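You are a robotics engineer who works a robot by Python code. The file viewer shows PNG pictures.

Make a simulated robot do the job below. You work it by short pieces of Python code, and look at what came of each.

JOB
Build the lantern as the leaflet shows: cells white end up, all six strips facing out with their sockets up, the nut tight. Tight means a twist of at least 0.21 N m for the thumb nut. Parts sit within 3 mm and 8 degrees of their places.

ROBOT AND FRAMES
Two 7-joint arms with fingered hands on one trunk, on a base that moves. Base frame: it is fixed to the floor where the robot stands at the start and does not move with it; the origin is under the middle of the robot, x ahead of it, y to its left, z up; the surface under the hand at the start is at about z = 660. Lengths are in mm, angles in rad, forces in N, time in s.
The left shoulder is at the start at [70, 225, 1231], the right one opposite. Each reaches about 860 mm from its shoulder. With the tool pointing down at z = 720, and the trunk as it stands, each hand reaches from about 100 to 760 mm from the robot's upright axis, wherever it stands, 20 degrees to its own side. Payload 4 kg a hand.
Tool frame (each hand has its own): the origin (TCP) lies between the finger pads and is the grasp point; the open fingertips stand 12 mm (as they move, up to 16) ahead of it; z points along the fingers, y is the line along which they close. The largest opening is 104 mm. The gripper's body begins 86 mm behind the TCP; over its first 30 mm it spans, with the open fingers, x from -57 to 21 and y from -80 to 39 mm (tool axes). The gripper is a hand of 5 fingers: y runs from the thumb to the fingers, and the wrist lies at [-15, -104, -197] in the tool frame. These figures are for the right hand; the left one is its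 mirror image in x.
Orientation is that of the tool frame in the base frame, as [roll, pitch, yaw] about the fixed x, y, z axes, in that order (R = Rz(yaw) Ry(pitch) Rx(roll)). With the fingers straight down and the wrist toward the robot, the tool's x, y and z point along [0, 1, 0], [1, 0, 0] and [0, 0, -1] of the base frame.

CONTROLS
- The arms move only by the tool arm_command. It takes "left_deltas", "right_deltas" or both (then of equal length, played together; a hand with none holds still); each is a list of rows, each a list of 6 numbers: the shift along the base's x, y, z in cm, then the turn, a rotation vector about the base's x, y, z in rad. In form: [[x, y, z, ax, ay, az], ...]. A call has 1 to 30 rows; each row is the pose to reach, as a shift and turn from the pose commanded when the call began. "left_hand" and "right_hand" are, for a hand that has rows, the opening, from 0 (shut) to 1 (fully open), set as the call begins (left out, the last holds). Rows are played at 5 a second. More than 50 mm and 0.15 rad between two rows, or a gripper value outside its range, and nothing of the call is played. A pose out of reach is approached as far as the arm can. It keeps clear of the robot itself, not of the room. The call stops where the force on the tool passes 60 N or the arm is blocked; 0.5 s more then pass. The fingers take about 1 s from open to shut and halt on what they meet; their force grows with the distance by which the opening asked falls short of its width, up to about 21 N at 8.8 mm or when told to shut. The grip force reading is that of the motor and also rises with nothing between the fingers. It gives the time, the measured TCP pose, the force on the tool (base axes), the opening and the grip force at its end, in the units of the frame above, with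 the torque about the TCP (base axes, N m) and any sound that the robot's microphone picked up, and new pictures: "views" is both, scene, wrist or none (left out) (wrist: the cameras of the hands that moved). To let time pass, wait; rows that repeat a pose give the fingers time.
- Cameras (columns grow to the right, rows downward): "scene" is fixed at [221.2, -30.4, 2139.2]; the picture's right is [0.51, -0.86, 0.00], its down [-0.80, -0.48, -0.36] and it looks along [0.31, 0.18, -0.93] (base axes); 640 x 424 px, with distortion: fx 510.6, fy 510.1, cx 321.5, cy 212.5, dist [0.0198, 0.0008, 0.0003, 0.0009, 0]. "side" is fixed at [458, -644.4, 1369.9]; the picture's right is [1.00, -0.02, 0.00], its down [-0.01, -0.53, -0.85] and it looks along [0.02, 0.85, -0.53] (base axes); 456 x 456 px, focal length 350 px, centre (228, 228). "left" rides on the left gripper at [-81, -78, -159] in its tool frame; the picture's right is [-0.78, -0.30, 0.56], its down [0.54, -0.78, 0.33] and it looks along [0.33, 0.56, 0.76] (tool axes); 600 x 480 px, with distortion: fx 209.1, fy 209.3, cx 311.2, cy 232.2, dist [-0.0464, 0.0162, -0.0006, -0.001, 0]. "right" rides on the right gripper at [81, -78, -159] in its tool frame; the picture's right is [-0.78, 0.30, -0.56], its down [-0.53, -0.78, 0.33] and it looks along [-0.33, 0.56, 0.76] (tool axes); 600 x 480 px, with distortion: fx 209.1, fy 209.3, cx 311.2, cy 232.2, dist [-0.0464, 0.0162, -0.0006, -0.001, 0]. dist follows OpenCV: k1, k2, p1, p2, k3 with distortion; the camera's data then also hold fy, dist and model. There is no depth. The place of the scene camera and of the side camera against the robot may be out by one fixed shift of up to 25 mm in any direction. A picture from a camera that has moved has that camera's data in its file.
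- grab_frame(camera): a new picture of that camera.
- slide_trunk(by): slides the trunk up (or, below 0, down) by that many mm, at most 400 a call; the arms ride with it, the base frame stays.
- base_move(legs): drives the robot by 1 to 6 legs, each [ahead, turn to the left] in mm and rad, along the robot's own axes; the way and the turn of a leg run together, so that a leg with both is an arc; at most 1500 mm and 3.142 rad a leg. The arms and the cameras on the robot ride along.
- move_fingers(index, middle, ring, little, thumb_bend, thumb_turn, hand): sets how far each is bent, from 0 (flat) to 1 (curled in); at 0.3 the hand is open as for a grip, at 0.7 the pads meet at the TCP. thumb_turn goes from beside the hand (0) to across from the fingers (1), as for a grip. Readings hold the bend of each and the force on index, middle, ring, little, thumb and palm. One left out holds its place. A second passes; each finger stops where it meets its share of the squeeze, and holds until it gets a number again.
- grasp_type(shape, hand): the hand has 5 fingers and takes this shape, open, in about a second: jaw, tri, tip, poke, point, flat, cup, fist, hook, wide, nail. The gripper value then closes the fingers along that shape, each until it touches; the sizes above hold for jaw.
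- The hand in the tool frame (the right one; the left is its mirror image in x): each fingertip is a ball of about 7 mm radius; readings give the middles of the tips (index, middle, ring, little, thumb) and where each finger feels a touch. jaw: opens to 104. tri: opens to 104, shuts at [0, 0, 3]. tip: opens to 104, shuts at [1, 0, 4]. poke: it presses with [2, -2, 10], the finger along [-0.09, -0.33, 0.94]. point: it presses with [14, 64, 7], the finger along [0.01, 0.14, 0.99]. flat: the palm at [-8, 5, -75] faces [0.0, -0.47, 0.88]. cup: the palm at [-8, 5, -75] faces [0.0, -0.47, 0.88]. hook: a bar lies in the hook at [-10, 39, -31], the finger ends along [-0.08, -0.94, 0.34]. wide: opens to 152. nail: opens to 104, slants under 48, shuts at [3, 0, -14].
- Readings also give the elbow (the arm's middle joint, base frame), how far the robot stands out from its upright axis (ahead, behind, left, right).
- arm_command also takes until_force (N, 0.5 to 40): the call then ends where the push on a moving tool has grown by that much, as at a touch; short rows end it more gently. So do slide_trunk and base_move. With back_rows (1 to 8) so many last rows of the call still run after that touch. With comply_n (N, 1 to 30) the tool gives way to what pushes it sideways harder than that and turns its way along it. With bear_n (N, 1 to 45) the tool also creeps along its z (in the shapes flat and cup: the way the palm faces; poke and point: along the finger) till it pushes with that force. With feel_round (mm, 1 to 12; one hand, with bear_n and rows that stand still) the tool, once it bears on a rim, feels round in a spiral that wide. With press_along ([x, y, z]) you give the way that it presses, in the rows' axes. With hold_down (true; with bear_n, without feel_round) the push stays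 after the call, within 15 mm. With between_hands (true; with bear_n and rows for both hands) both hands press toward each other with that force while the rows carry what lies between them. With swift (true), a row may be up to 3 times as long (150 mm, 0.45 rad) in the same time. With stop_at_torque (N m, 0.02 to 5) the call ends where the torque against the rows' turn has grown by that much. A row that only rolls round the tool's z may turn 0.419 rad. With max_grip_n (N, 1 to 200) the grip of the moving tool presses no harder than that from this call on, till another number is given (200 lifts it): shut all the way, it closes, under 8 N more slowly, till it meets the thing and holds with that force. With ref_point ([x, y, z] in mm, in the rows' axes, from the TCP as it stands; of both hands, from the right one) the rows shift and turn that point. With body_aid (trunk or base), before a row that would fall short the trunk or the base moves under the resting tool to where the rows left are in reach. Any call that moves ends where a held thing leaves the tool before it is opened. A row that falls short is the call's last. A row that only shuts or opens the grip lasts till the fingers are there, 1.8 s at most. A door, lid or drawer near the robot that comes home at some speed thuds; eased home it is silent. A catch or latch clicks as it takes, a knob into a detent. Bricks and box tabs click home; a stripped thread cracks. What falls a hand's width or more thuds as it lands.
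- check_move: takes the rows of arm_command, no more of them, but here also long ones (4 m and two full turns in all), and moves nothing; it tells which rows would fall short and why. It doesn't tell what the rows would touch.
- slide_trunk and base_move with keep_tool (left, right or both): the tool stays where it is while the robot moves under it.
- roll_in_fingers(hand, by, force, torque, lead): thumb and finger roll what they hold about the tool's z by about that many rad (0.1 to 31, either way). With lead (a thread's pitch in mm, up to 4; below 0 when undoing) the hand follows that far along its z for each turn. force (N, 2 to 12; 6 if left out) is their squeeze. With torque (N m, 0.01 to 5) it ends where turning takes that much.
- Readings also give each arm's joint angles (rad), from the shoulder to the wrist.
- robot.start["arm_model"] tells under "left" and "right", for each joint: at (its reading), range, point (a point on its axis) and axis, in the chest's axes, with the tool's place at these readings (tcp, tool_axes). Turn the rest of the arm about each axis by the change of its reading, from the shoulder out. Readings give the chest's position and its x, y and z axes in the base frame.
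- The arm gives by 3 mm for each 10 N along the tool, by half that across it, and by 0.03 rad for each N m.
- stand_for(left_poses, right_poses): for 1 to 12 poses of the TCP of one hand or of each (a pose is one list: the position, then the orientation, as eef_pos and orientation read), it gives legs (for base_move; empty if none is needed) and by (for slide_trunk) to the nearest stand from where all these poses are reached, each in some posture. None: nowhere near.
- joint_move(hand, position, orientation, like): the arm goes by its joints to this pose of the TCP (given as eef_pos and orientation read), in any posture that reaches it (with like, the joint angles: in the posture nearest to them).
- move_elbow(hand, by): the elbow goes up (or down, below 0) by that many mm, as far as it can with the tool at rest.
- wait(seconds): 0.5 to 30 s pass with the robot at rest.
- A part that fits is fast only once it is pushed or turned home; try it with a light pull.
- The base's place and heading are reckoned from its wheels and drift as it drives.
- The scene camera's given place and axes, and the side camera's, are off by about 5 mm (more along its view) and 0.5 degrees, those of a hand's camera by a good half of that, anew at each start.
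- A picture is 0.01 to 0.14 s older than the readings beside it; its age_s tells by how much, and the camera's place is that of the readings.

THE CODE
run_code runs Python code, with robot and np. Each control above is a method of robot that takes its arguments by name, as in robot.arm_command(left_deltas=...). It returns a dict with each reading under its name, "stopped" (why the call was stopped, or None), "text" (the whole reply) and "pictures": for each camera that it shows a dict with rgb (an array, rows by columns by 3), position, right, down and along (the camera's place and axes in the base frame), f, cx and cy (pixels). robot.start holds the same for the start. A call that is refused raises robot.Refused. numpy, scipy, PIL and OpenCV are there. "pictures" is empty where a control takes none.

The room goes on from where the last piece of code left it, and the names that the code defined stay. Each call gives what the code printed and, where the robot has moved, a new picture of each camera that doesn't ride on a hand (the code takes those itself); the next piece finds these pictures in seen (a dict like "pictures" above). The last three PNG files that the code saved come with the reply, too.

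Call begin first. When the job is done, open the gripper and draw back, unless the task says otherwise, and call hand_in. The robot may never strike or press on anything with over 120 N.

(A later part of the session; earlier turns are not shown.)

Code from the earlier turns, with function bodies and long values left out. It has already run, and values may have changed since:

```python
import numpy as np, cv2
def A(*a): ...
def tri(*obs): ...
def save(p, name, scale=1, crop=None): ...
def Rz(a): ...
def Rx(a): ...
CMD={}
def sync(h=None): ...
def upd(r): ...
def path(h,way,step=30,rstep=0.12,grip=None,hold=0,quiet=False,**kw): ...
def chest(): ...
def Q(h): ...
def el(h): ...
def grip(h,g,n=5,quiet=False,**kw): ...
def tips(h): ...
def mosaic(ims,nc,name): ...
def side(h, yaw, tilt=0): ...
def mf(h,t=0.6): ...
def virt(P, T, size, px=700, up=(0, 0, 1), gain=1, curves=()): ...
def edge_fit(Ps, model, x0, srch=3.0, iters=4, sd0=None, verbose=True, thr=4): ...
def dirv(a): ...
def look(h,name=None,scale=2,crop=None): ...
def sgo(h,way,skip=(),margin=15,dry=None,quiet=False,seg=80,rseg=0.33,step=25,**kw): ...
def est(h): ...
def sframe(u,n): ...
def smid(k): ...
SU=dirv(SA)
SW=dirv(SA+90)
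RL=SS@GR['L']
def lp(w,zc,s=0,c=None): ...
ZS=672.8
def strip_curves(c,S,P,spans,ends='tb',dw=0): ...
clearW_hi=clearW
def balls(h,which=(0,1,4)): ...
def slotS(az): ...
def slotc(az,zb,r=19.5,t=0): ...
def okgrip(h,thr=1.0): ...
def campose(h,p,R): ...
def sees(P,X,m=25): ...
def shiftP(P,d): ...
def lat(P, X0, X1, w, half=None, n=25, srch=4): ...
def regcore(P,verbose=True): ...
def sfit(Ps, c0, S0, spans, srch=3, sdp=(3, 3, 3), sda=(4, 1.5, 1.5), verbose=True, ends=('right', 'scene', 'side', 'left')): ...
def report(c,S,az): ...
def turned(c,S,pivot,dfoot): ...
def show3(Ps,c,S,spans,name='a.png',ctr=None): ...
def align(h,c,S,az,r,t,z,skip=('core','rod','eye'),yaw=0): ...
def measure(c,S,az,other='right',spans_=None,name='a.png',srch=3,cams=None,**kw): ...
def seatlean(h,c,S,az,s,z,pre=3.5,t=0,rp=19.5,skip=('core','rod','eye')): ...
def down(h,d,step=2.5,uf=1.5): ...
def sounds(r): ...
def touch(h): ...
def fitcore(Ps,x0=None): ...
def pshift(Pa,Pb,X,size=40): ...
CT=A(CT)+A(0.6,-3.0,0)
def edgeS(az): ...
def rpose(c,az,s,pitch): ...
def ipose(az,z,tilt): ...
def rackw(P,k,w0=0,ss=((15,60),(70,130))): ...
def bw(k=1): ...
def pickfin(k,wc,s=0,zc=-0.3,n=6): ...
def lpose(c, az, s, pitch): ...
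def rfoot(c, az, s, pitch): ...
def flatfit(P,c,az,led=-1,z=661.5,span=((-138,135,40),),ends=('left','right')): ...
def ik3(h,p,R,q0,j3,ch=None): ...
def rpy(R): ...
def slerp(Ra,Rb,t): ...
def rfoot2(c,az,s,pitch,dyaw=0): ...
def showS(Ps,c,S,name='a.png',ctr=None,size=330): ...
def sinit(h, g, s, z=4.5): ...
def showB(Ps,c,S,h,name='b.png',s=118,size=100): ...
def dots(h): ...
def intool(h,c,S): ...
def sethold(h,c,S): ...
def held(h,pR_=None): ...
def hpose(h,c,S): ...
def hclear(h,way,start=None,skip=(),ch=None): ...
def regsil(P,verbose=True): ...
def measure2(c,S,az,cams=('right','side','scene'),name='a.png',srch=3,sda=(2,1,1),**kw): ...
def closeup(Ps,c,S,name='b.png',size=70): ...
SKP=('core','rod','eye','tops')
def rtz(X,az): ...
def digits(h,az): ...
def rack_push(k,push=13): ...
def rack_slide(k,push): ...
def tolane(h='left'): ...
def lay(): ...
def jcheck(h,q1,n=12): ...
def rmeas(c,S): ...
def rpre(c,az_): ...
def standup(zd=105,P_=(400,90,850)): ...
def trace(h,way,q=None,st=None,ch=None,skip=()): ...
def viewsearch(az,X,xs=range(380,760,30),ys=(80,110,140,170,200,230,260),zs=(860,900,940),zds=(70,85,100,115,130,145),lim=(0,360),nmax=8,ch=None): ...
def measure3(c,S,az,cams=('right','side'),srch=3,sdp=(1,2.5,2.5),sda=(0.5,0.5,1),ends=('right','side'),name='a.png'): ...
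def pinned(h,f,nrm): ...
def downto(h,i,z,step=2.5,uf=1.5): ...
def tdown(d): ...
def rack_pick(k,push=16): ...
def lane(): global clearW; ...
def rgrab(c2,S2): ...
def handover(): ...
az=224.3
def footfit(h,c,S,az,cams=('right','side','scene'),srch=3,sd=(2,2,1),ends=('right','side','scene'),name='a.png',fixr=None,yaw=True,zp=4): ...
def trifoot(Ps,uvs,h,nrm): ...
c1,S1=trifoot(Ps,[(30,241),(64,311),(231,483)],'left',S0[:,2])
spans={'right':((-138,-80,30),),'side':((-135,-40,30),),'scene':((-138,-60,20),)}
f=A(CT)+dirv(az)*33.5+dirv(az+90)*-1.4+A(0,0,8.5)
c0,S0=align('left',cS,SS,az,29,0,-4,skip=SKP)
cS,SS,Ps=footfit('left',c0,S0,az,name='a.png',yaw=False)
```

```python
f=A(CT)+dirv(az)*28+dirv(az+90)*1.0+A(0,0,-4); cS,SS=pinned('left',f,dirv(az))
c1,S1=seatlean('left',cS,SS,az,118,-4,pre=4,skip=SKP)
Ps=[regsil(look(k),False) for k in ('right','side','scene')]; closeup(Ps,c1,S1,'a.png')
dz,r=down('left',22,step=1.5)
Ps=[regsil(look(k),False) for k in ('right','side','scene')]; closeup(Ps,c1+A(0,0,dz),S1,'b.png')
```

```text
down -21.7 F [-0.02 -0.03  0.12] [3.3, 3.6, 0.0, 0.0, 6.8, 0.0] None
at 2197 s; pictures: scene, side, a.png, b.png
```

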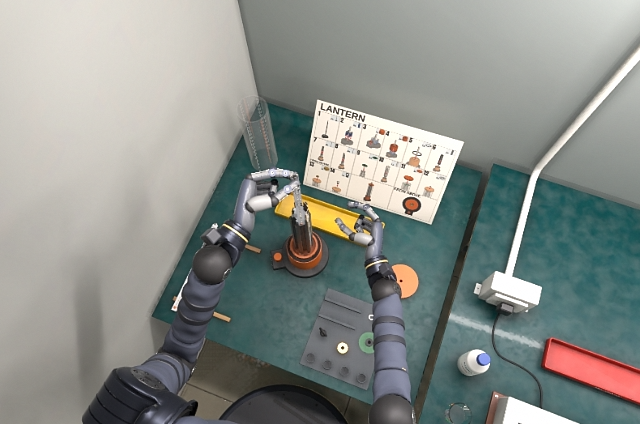

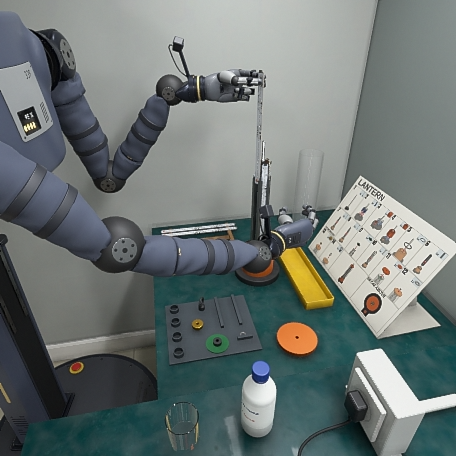

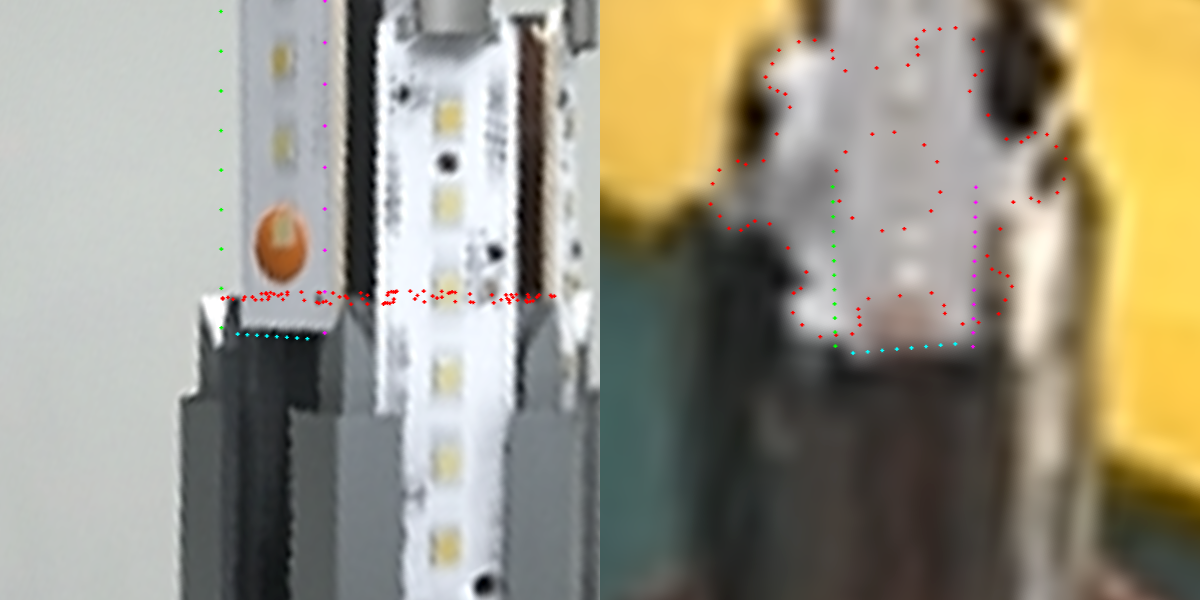

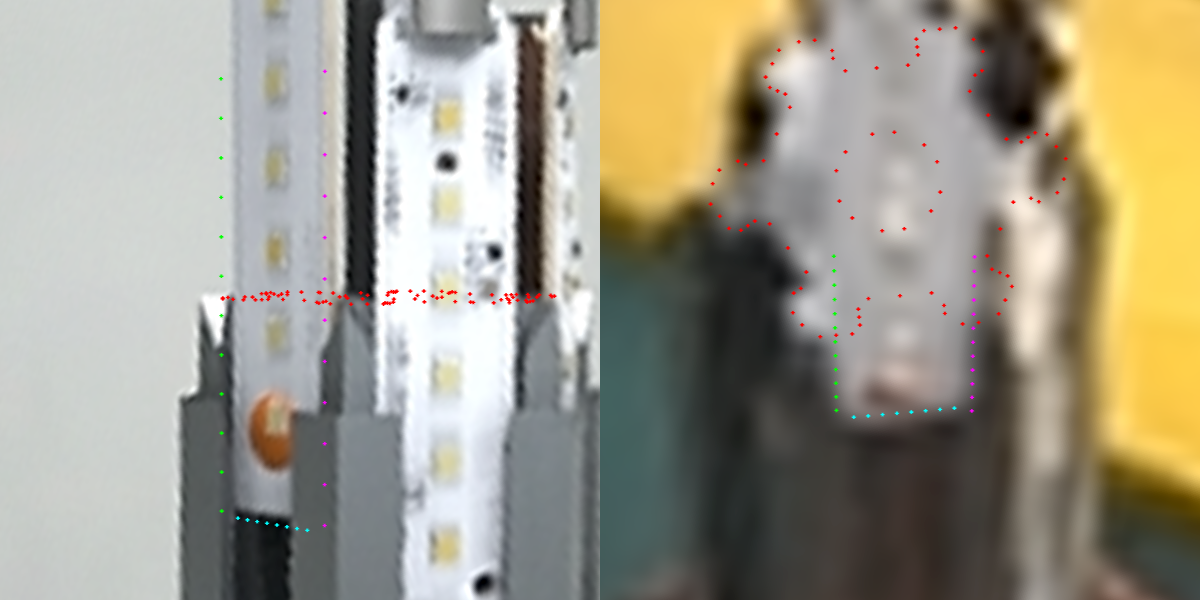

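```python
digits('left',az)
downto('left',1,1103)
pe,Re=CMD['left']; path('left',[(pe-dirv(az)*0.4,Re)],step=1.5,hold=2,quiet=True); digits('left',az); print(mf('left'),touch('left')[0])
r=upd(robot.move_fingers(index=0.62,middle=0.62,hand='left')); print(sounds(r),touch('left'),mf('left'))
Pr=regsil(look('right'),False); Pl=look('left'); Psc=look('scene')
mosaic([virt(p_,A(CT)+dirv(az)*15+A(0,0,85),110,px=600,gain=1.2,curves=dots('left'))['rgb'] for p_ in (Pr,Pl,Psc)],3,'a.png')
```

```text
digits r,t,z [(13.3, -2.1, 1248.0), (14.1, -2.1, 1231.0), (26.8, -2.1, 1239.5)] tool z az rel 96.2 x [ 0.058  0.016 -0.998]
down -60.3 F [ 0.25 -0.67 -0.2 ] [3.4, 3.1, 0.1, 0.1, 6.5, 0.1] None
digits r,t,z [(12.9, -3.1, 1188.1), (13.8, -3.1, 1171.1), (26.5, -3.2, 1179.5)] tool z az rel 96.2 x [ 0.058  0.016 -0.998]
[-0.01  0.23  0.08  2.28  0.17 -0.65  1.65]
down -60.9 F [ 0.1  -0.15  0.05] [3.3, 3.1, 0.0, 0.0, 6.3, 0.1] None
digits r,t,z [(13.2, -1.6, 1127.2), (14.1, -1.6, 1110.2), (26.8, -1.6, 1118.7)] tool z az rel 96.2 x [ 0.058  0.016 -0.998]
[-0.12  0.21  0.06  2.16  0.15 -0.42  1.63]
down -3.2 F [ 0.22 -0.47 -0.79] [3.6, 2.3, 0.1, 0.1, 5.6, 0.0] stopped in row 4 (left hand): the force on the tool changed by as much as was asked; the commanded pose now lies on the row's line, as far along as the tool got
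digits r,t,z [(12.7, -2.1, 1124.3), (13.6, -2.1, 1107.3), (26.3, -2.1, 1115.7)] tool z az rel 96.2 x [ 0.057  0.015 -0.998]
[-0.12  0.21  0.06  2.16  0.16 -0.41  1.63]
digits r,t,z [(12.7, -2.0, 1124.2), (13.6, -2.1, 1107.2), (26.3, -2.1, 1115.7)] tool z az rel 96.2 x [ 0.057  0.015 -0.998]
[-0.22 -0.24 -0.1 ] [3.4, 2.3, 0.0, 0.0, 5.6, 0.1]
[] [[0.0, 0.0, 0.1, 0.0, 0.2, 0.1], [[-9.1, 13.1, 3.4], [8.4, 12.2, 4.4], [24.6, -4.0, -66.2], [35.9, -5.2, -71.0], [-0.3, -7.7, 2.6]], [None, None, None, None, [0.8, 0.1, 3.4]]] [-0.47 -0.16  0.2 ]
at 2214 s; pictures: scene, side, a.png
```

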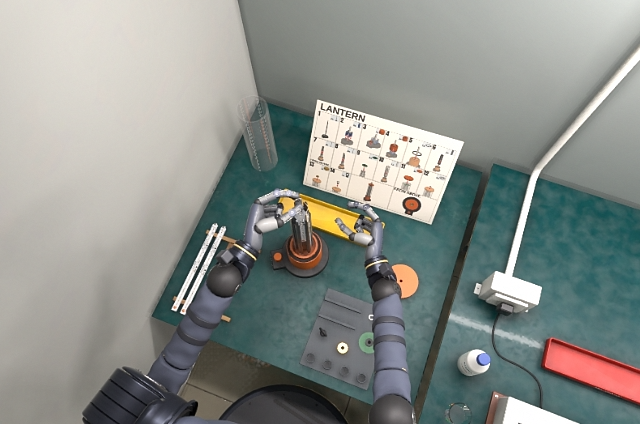

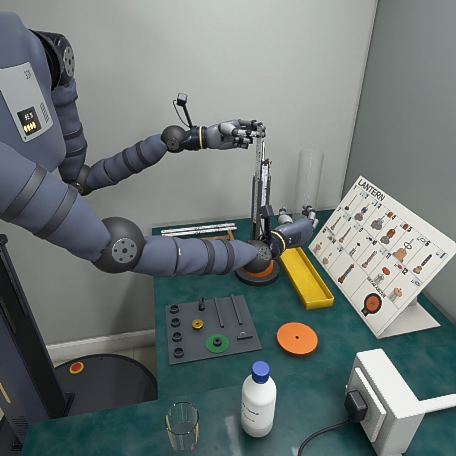

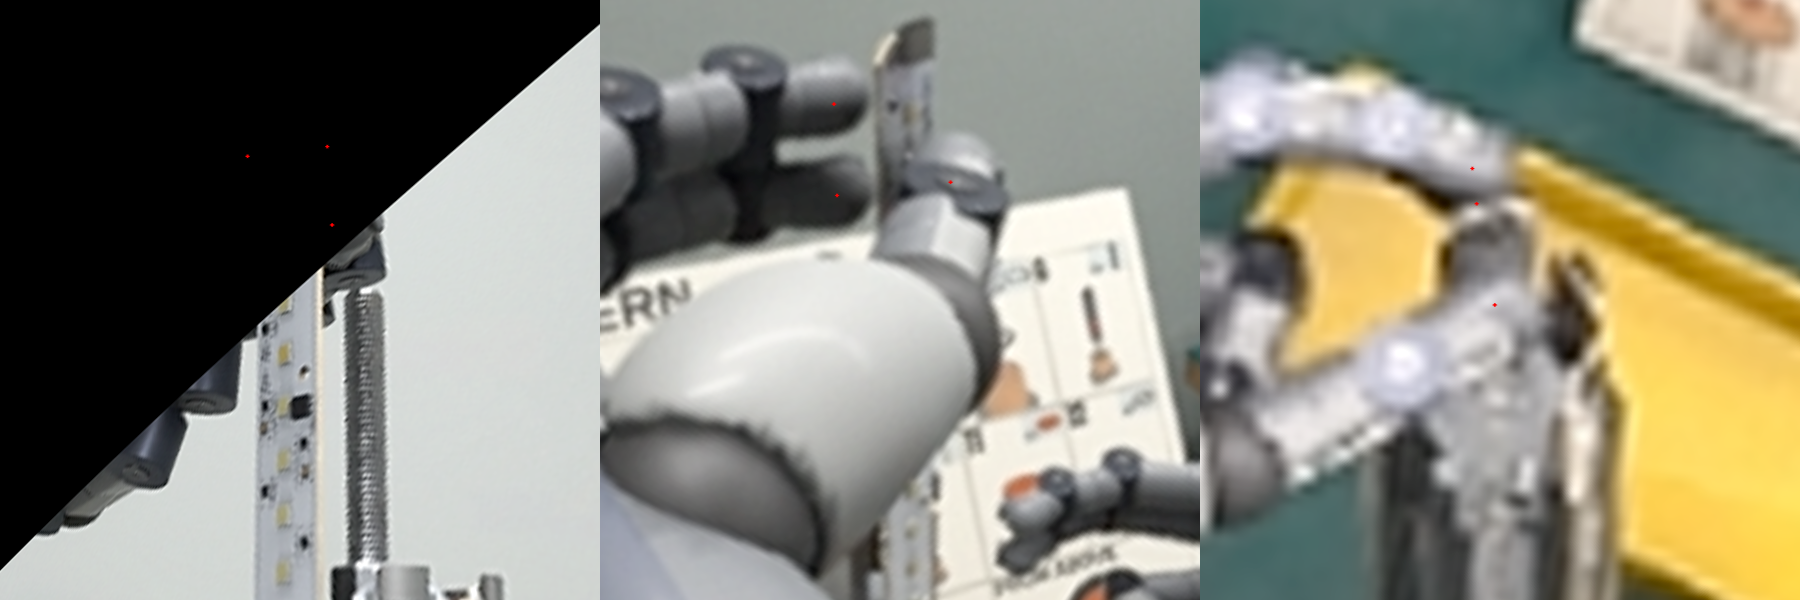

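```python
def brake(i=4,lo=0.35,sign=-1):
    for n_ in range(3):
        if touch('left')[0][i]>=lo: break
        pe,Re=CMD['left']; path('left',[(pe+dirv(az)*0.7*sign,Re)],step=1,hold=2,quiet=True); print('brake',touch('left')[0])
brake()
r=upd(robot.move_fingers(index=0.3,middle=0.3,hand='left')); upd(robot.wait(seconds=1)); print(sounds(r),touch('left')[0]); digits('left',az)
while balls('left')[2][2]>1036:
    r=tdown(min(12,balls('left')[2][2]-1030))
    if r['stopped'] or touch('left')[0][4]>1.8 or max(touch('left')[0][:4])>0.5: break
digits('left',az)
Pr=regsil(look('right'),False); Pl=look('left'); Psc=look('scene')
mosaic([virt(p_,A(CT)+dirv(az)*15+A(0,0,35),130,px=600,gain=1.2,curves=dots('left'))['rgb'] for p_ in (Pr,Pl,Psc)],3,'a.png')
```

```text
[] [0.0, 0.0, 0.1, 0.1, 0.3, 0.0]
digits r,t,z [(-29.0, -6.0, 1123.4), (-23.8, -2.1, 1107.2), (26.4, -2.1, 1115.8)] tool z az rel 96.2 x [ 0.058  0.015 -0.998]
trunk None [] [0.0, 0.1, 0.1, 0.0, 0.3, 0.1] (26.9, -1.1, 1104.5)
trunk None [] [0.0, 0.1, 0.1, 0.0, 0.5, 0.0] (26.7, -2.2, 1092.9)
trunk None [] [0.0, 0.0, 0.1, 0.0, 0.5, 0.0] (26.5, -1.7, 1080.4)
trunk None [] [0.0, 0.1, 0.0, 0.0, 0.5, 0.0] (26.4, -1.8, 1068.6)
trunk None [] [0.1, 0.0, 0.0, 0.0, 0.5, 0.0] (26.7, -0.9, 1056.4)
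trunk None [] [0.0, 0.1, 0.0, 0.1, 0.6, 0.0] (26.2, -2.1, 1044.8)
trunk None [] [0.0, 0.0, 0.0, 0.0, 0.5, 0.1] (26.7, -1.3, 1033.2)
digits r,t,z [(-37.3, -8.1, 1042.2), (-39.2, -6.7, 1026.1), (26.7, -1.3, 1033.2)] tool z az rel 96.2 x [ 0.06   0.017 -0.998]
at 2226 s; pictures: scene, side, a.png
```

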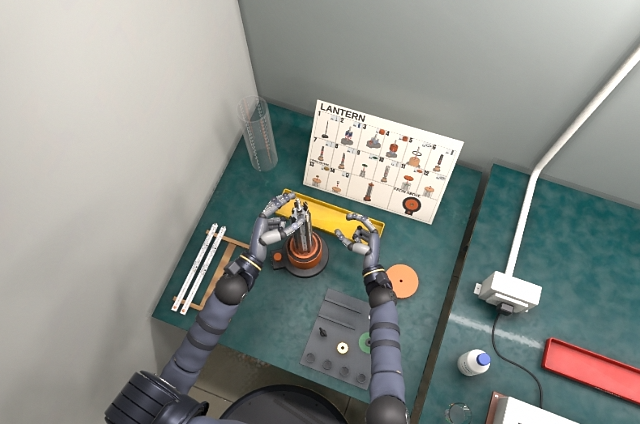

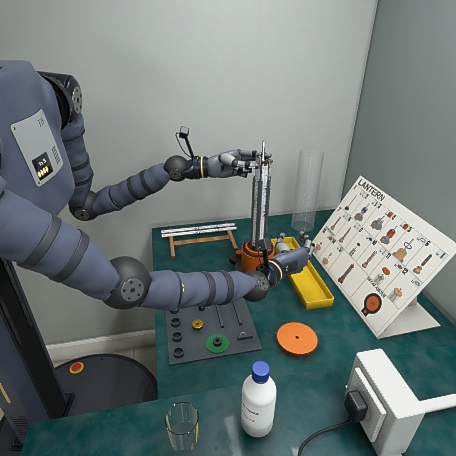

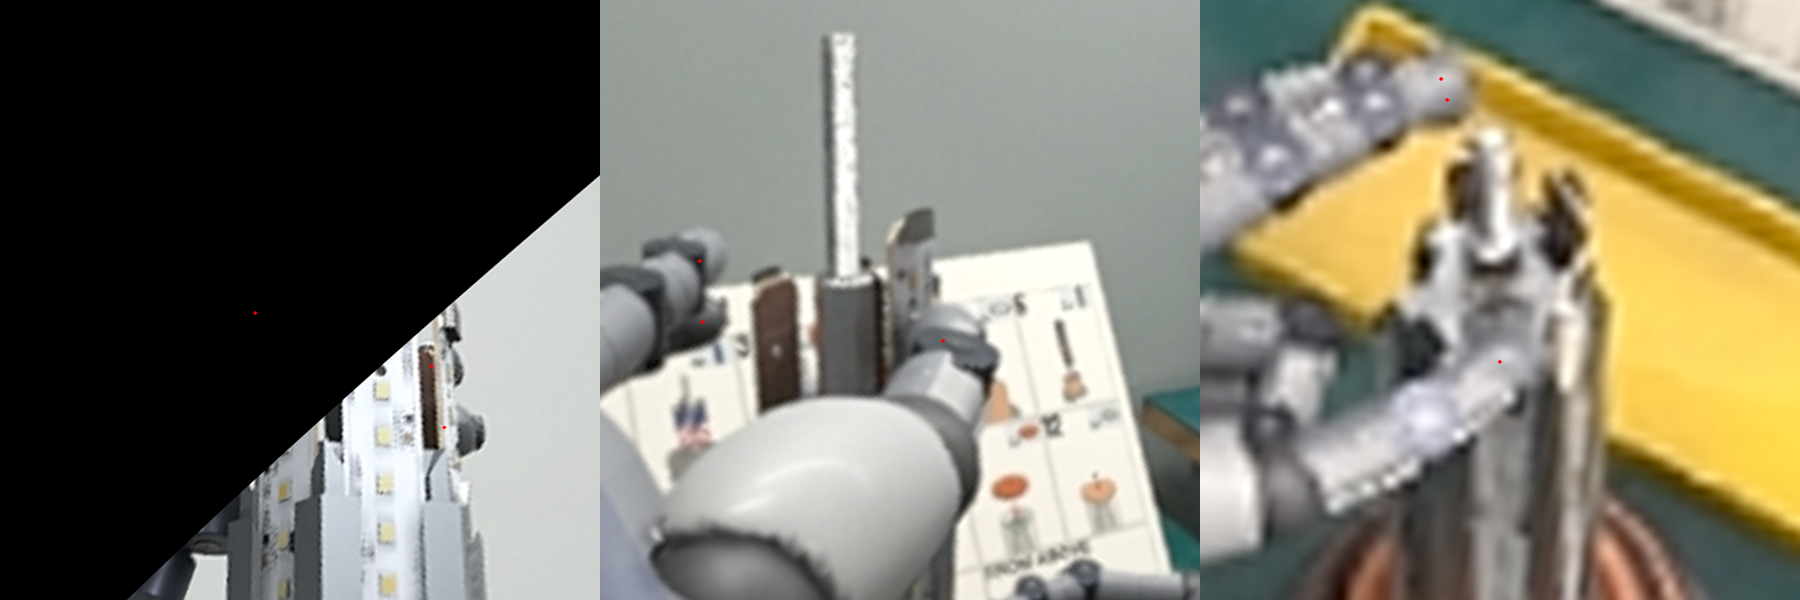

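```python
def letgo(seated):
    r=grip('left',1.0,n=6,quiet=True); print(sounds(r)); digits('left',az)
    pe,Re=CMD['left']
    r=path('left',[(pe+dirv(az)*-10,Re),(pe-Re[:,2]*30+dirv(az)*-10,Re)],step=5,until_force=2.5,quiet=True); print(r['stopped'])
    r=upd(robot.slide_trunk(by=float(1290-chest()[0][2]),until_force=4)); sync(); print(r['stopped'],chest()[0])
    Pr=regsil(look('right'),False); Pl=look('left')
    mosaic([virt(p_,A(CT)+A(0,0,25),110,px=600,gain=1.2,curves=[np.array([A(CT[0],CT[1],1040.3)+dirv(a_)*22 for a_ in seated])])['rgb'] for p_ in (Pr,Pl)],2,'a.png')
letgo((44.3,344.3,284.3,224.3))
pe,Re=CMD['left']
wl=[(pe-Re[:,2]*40+A(0,0,10),Re),(A(431,300,1000),side('left',-45,25)),(A(400,330,880),side('left',-20,60)),(A(385,440,780),RL)]
k=4; pK,_=lp(0,ZS+45,0,smid(k)); wl.append((pK,RL))
res=sgo('left',wl,dry=(Q('left'),CMD['left'],None))
sgo('left',wl[:1],quiet=True)
grip('left',0.21,n=4,max_grip_n=2.5,quiet=True)
for w in [(A(570,70,940),side('right',90,0)),(A(430,-20,930),side('right',100,0))]: sgo('right',[w],quiet=True)
for w in wl[1:]: sgo('left',[w],quiet=True); print(Q('left').round(2))
el('left'); print(tips('left').round(1))
Pl=look('left')
print([ (k_,rackw(Pl,k_,2)) for k_ in (4,5)])
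save(virt(Pl,smid(4)+SU*30,160,px=800,gain=1.2)['rgb'],'b.png')
```

```text
[]
digits r,t,z [(-39.3, -9.0, 1042.6), (-41.3, -6.8, 1025.7), (78.1, 3.5, 1029.3)] tool z az rel 96.3 x [ 0.058  0.017 -0.998]
None
None [   1.3    0.  1287.9]
dry [378. 472. 721.] (20.2, 'lwall') 0 elbow moves [-15, -7, 10] [-0.    0.12  0.3   1.46 -0.53 -1.44  1.52] elbow [ 90. 272. 961.] arm/body 128 79
[-0.58  0.37  0.33  2.29  0.64 -0.56  1.14]
[-0.42  0.24  0.03  2.25 -0.33 -1.23  1.56]
[-0.03  0.22  0.12  1.67 -0.43 -1.69  1.58]
[-0.03  0.24  0.16  1.45 -0.41 -1.49  1.64]
  q [-0.028  0.239  0.159  1.454 -0.408 -1.487  1.635] elbow [80.5, 307.9, 970.8] out [498.0, 270.0, 527.0, 495.0] chest z 1288.8 clear (np.float64(36.57009229213646), 'lwall')
[[ -8.   18.4   4.5]
 [  9.   18.2   4. ]
 [ 25.4  -7.1 -55. ]
 [ 35.5  -7.8 -61.5]
 [ -0.6 -19.3   3.1]]
[(4, [(37.5, 2.64, 7.8), (100.0, 2.45, 7.8)]), (5, [(37.5, 1.76, 7.5), (100.0, 1.66, 7.5)])]
at 2256 s; pictures: scene, side, a.png, b.png
```

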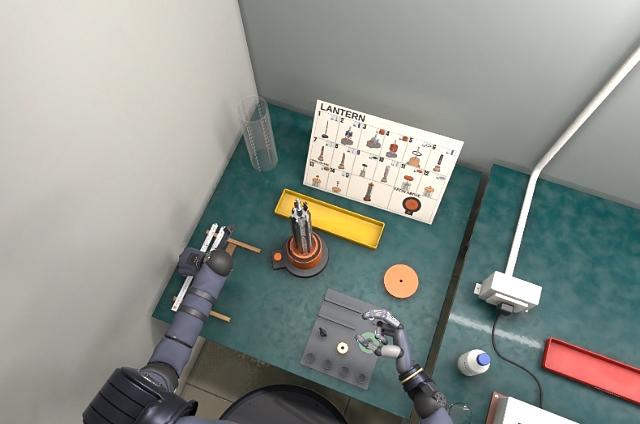

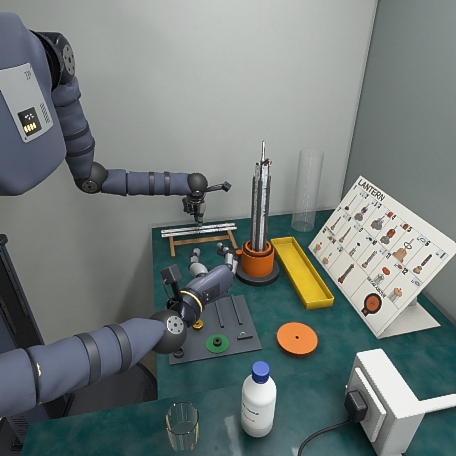

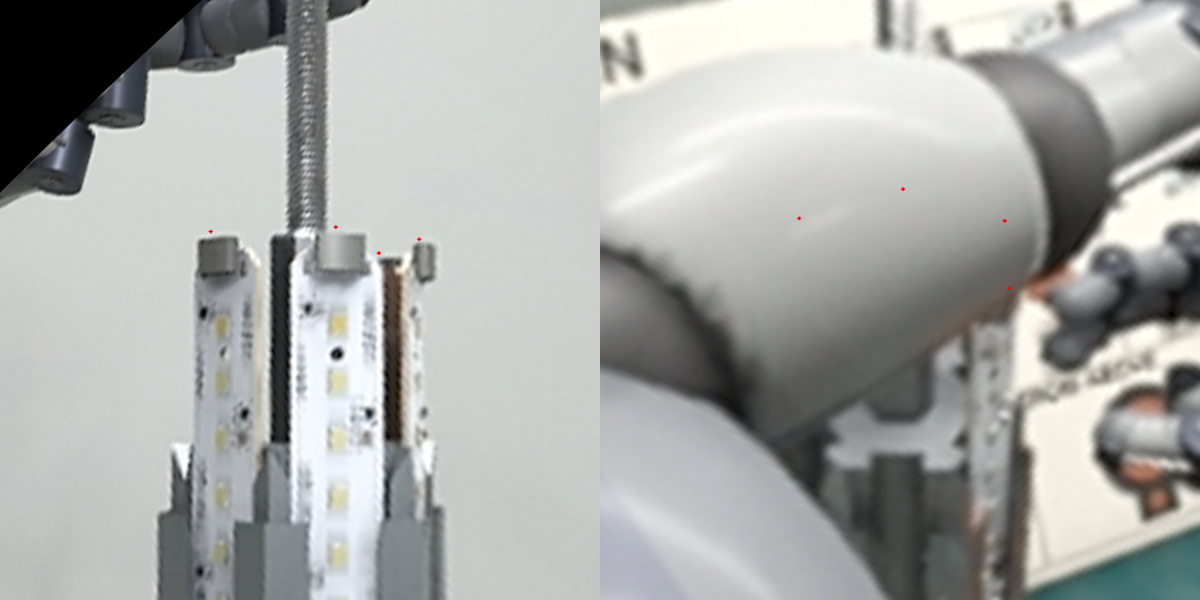

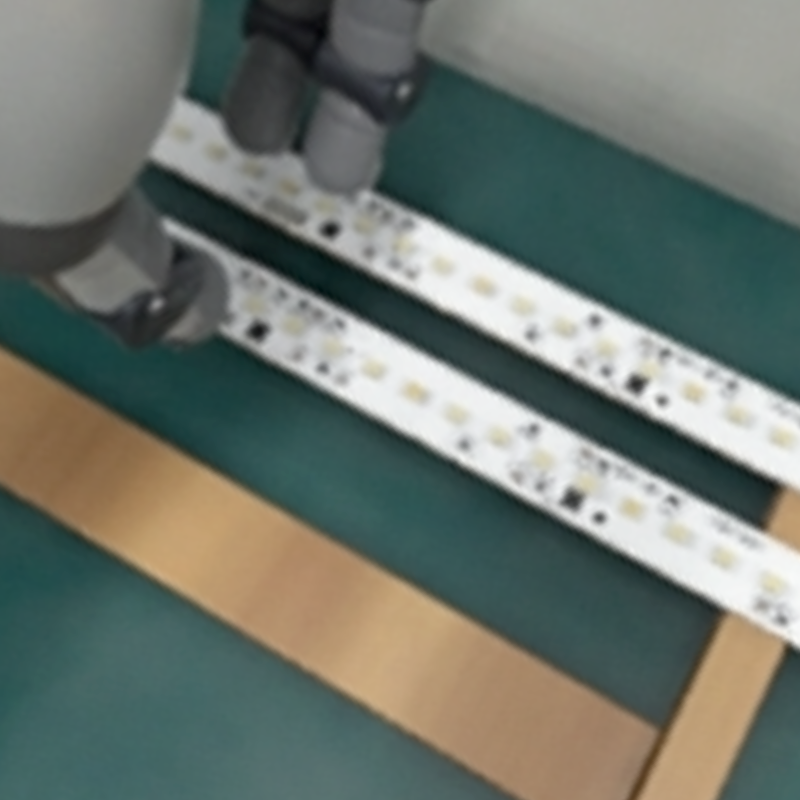

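```python
clearW=clearW_hi
rack_pick(4,15)
```

```text
w2 2.6 w3 1.8 gap centre 16.7 fy 18.3
precise left 2 [378.6 470.7 692.3] err [ 0.62 -0.04 -0.67] [-0.13  0.32 -0.06]
[(16.6, 14.3), (16.5, 14.9), (-21.1, 15.7)]
[(16.9, 3.7), (16.8, 4.3), (-20.7, 5.1)] [0.0, 0.0, 0.0, 0.0, 0.1, 0.0] None
[(2.3, 1.5), (2.1, 2.1), (-35.4, 3.0)] [0.0, 0.0, 0.0, 0.0, 0.0, 0.0] None
-12.100000000000001 [(37.5, -12.84, 7.6), (100.0, -12.06, 7.5)]
-13.308 0.7150513283232668
[(5.0, -1.1), (4.8, -0.5), (-32.7, 0.4)] [0.1, 0.1, 0.0, 0.0, 0.7, 0.0] None
Traceback (most recent call last):
  File "code406", line 2, in <module>
    rack_pick(4,15)
    ~~~~~~~~~^^^^^^
  File "code391", line 6, in rack_pick
    assert max(touch('left')[0])<0.6
           ^^^^^^^^^^^^^^^^^^^^^^^^^
AssertionError
at 2266 s; pictures: scene, side, b.png
```

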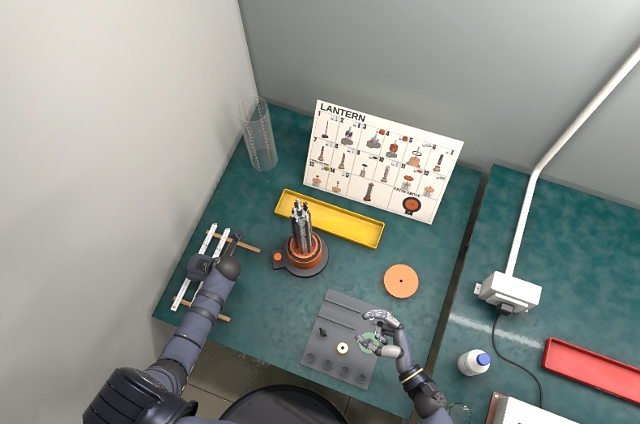

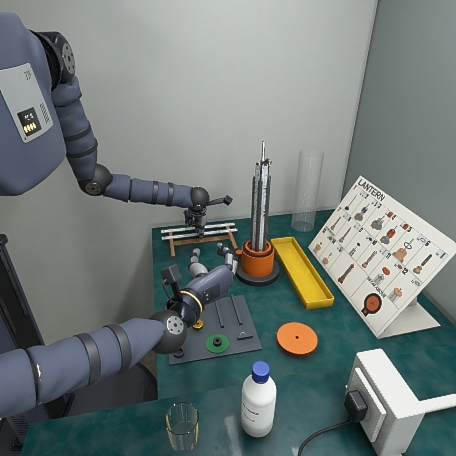

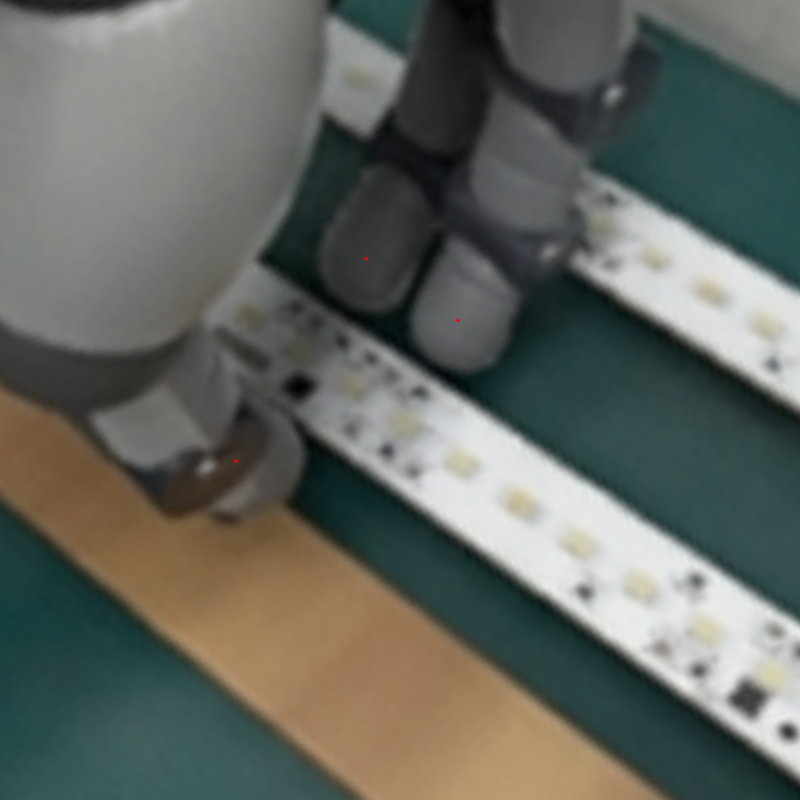

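```python
pe,Re=CMD['left']; path('left',[(pe+A(0,0,2.0)+SW*0.5,Re)],step=1,hold=2,quiet=True); print(bw(4),touch('left')[0])
grip('left',0.0,n=7,max_grip_n=2.5); print(touch('left'))
pe,Re=CMD['left']; path('left',[(pe+A(0,0,7),Re)],step=1.5,hold=3); print(touch('left'))
Pl=look('left'); Psd=look('side')
mosaic([virt(Pl,est('left')[0]+SU*40,200,px=700,gain=1.2)['rgb'],virt(Psd,est('left')[0],340,px=700,gain=1.2)['rgb']],2,'b.png')
```

```text
[(6.4, 0.2), (6.2, 0.8), (-31.3, 1.7)] [0.1, 0.0, 0.0, 0.1, 0.0, 0.0]
L t=2269 p [380.4, 460.1, 676.8] F [0.1, 0.1, -1.1] T [-0.01, 0.01, -0.02] gap 12.4 grip 2.1 ff [1.4, 1.7, 0.0, 0.0, 3.3, 0.0]  
[[1.4, 1.7, 0.0, 0.0, 3.3, 0.0], [[-9.5, 12.7, 4.6], [8.3, 12.2, 4.3], [24.3, -6.5, -59.2], [36.1, -7.5, -64.7], [-0.8, -14.8, 3.4]], [[-9.1, 6.5, 4.3], [8.8, 5.7, 3.9], None, None, [-0.2, -9.2, 4.2]]]
L t=2271 p [380.4, 458.0, 684.6] F [-0.4, 1.1, -0.2] T [0.02, 0.04, 0.01] gap 12.4 grip 2.2 ff [1.4, 1.9, 0.0, 0.1, 3.1, 0.1]  
[[1.4, 1.9, 0.0, 0.1, 3.1, 0.1], [[-9.5, 12.7, 4.6], [8.3, 12.2, 4.3], [24.3, -6.5, -59.2], [36.1, -7.5, -64.7], [-0.8, -14.8, 3.4]], [[-9.0, 7.2, 3.8], [8.0, 6.1, 3.8], None, None, [0.2, -8.7, 4.1]]]
at 2271 s; pictures: scene, side, b.png
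```

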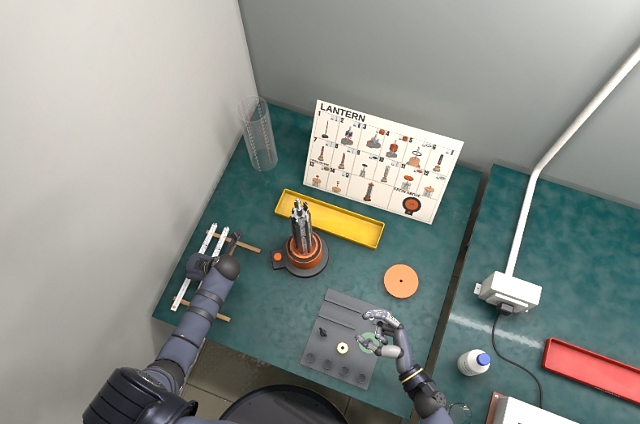

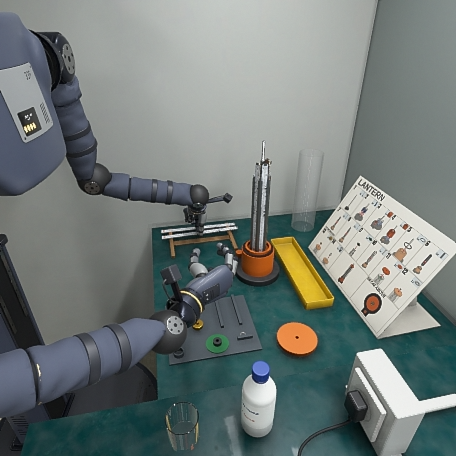

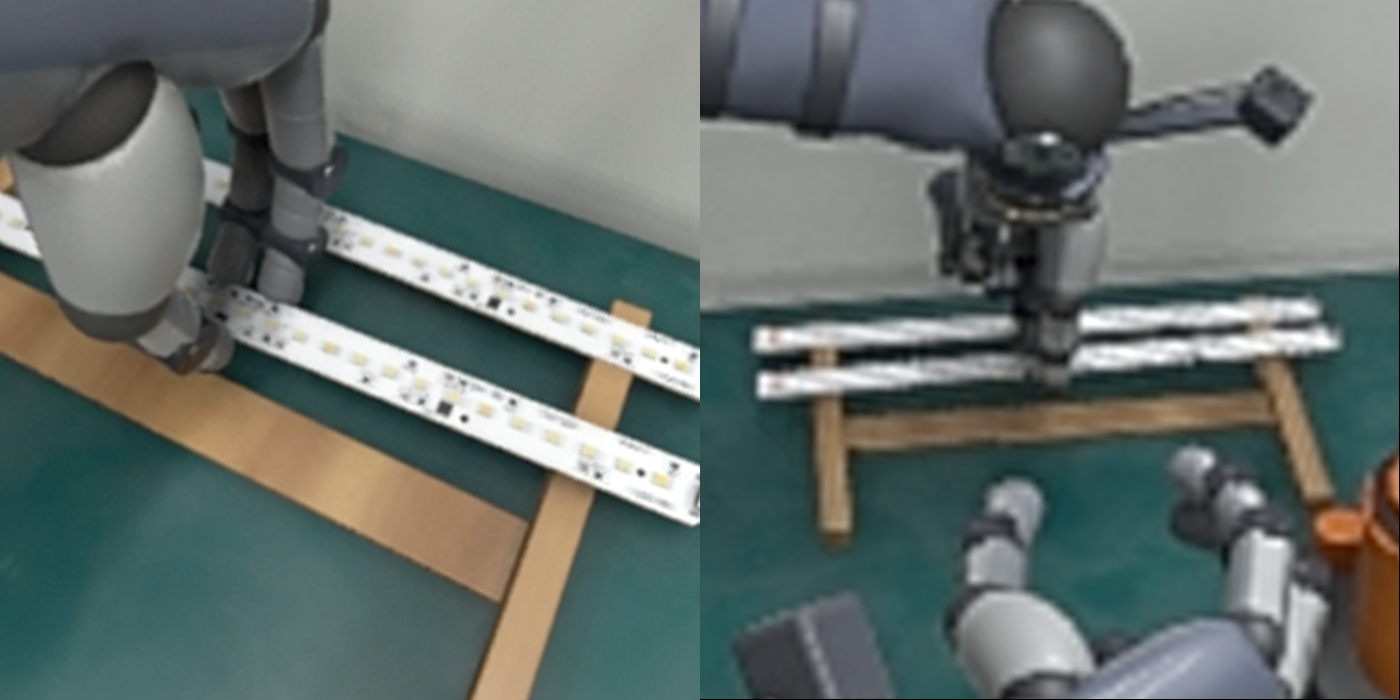

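```python
pe,Re=CMD['left']; path('left',[(pe+A(0,0,4),Re)],step=1.5,hold=1,quiet=True)
cLs,SLs=lane()
```

```text
(39.2, 'knob')
dry [306. 192. 689.] (68.8, 'lwall') 0 elbow moves [] [-0.21 -0.19 -0.22  1.53 -0.82 -1.64  2.02] elbow [ 20. 159. 969.] arm/body 141 -21
[1.2, 1.7, 0.1, 0.0, 2.9, 0.1] [-0.07  0.22  0.05  1.44 -0.41 -1.48  1.77]
[1.4, 1.8, 0.1, 0.0, 3.0, 0.1] [-0.13  0.22 -0.24  1.55 -0.4  -1.65  2.02]
[1.4, 1.6, 0.1, 0.0, 2.8, 0.0] [-0.16  0.15 -0.38  1.6  -0.45 -1.74  2.14]
[1.5, 1.5, 0.0, 0.0, 2.7, 0.0] [-0.13  0.04 -0.47  1.54 -0.53 -1.8   2.21]
L t=2287 p [306.6, 193.2, 673.2] F [0.7, 0.8, 1.4] T [0.0, 0.02, -0.01] gap 1.6 grip 0.1 ff [1.0, 0.6, 0.0, 0.1, 1.5, 0.1] STOP: stopped in row 13 (left hand): the held thing left the tool; the commanded pose is now the measured one 
L t=2289 p [306.6, 192.8, 672.7] F [0.4, -0.7, -0.2] T [-0.01, -0.01, 0.02] gap 27.1 grip 0.0 ff [0.0, 0.0, 0.1, 0.0, 0.0, 0.0]  
[]
strip centre [307.  190.9 662. ] az 11.9
  q [-0.494  0.335  0.442  2.215  1.08  -0.717  0.698] elbow [-59.6, 340.9, 1006.6] out [498.0, 270.0, 448.0, 495.0] chest z 1289.4 clear (np.float64(79.79379746630462), 'lwall')
strip centre [307.3 189.4 662.5] az 11.8
at 2300 s; pictures: scene, side, b.png, a.png
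```

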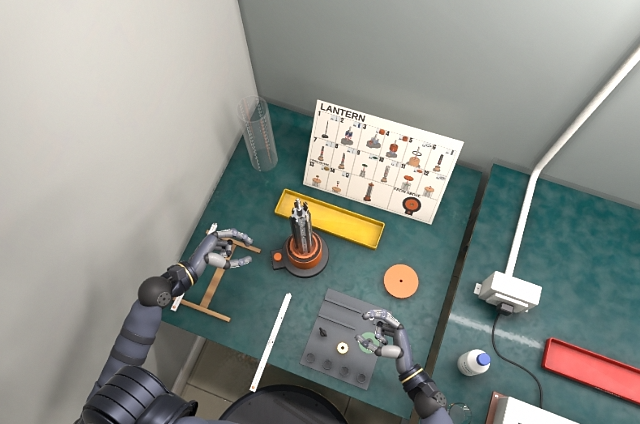

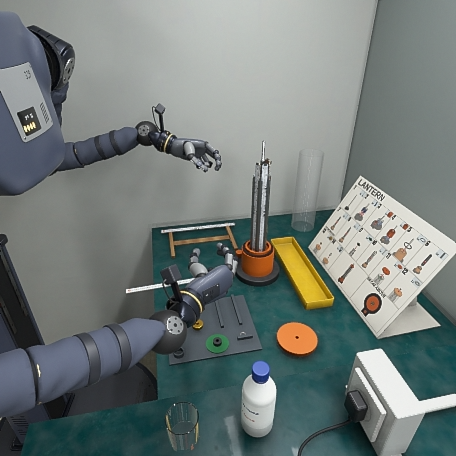

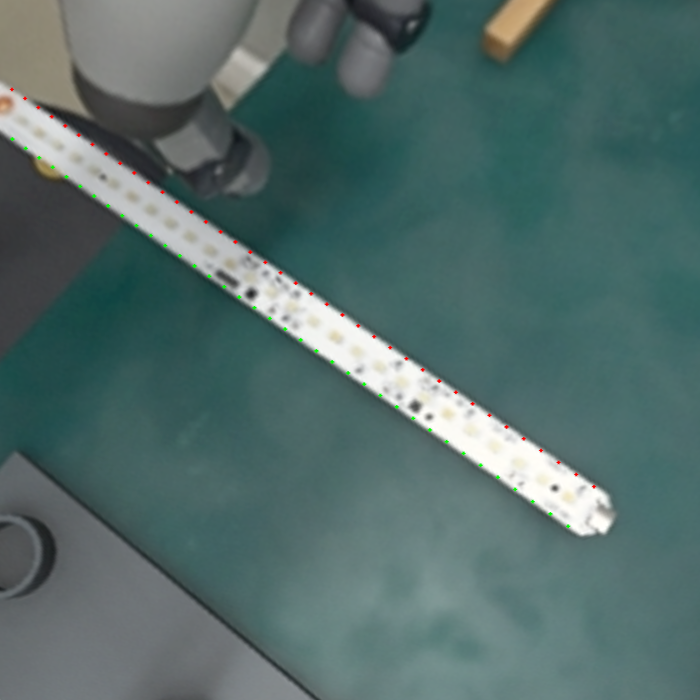

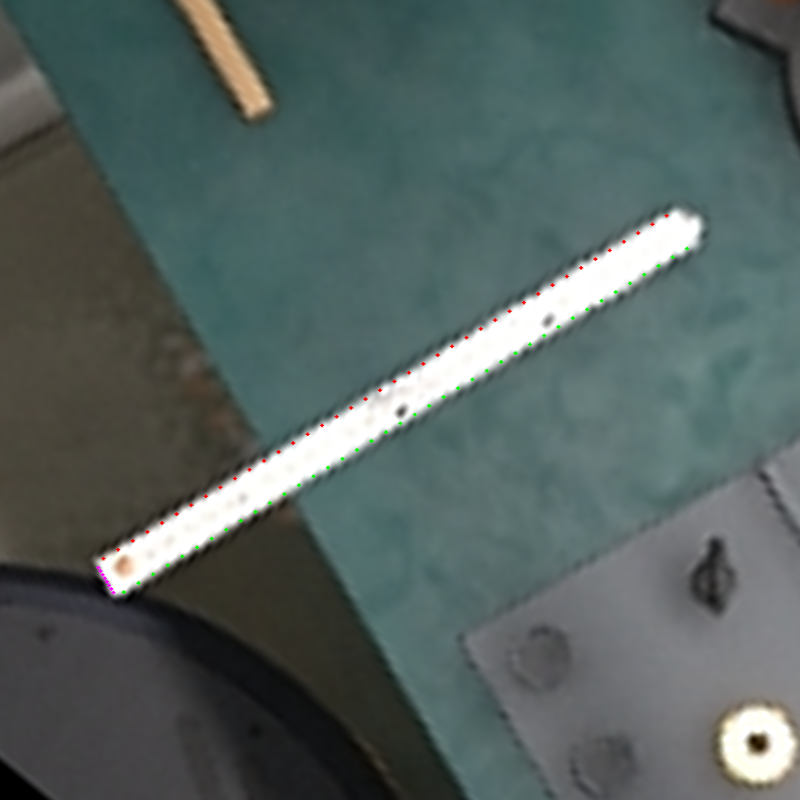

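```python
rpre(cLs,11.8)
c2,S2=rmeas(cLs,SLs)
assert np.linalg.norm((c2-cLs)[:2])<3 and 658<(c2-S2[:,0]*110)[2]<663
rgrab(c2,S2)
```

```text
dry [206. 130. 669.] (19.9, 'slab') 0.0 elbow moves [-7] [ 0.47  0.26 -1.81  1.3   0.97 -0.32  2.5 ] elbow [ 212. -290.  998.] arm/body 109 87
[ 0.11  0.46 -0.89  1.49 -0.37  0.48  2.28]
[ 0.28  0.56 -1.4   1.78  0.02 -0.27  2.58]
[ 0.36  0.41 -1.57  1.65  0.77 -0.6   2.57]
[ 0.38  0.27 -1.68  1.29  1.02 -0.38  2.33]
  q [ 0.384  0.271 -1.677  1.288  1.019 -0.382  2.328] elbow [188.3, -294.8, 986.8] out [465.0, 270.0, 448.0, 364.0] chest z 1289.4 clear (np.float64(19.005071985352068), 'slab')
fit [-0.11  0.37 -3.43 -2.05 -1.54 -0.22 -0.26  0.46] n 171 med px 0.01
[307.2 189.3 662.9] [0.979 0.201 0.027] [-0.034  0.03   0.999] foot [168.5 160.8 659.1]
precise right 2 [199.7 165.9 659.9] err [-0.26  0.58  0.01] [ 0.02 -0.18  0.16]
R t=2317 p [199.2, 166.4, 659.7] F [-0.4, -0.7, -0.6] T [-0.01, 0.0, 0.03] gap 0.2 grip 6.3 ff [3.4, 1.9, 0.1, 0.0, 5.2, 0.1]  
[[3.4, 1.9, 0.1, 0.0, 5.2, 0.1], [[8.5, 3.8, 4.0], [-9.5, 5.1, 4.0], [-25.9, -4.6, -66.4], [-37.5, -5.9, -70.8], [-0.2, -8.4, 3.1]], [[8.6, -0.2, 4.3], [-9.4, -0.1, 2.2], None, None, [0.8, -2.8, 3.5]]]
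at 2317 s; pictures: scene, side, a.png, b.png
```

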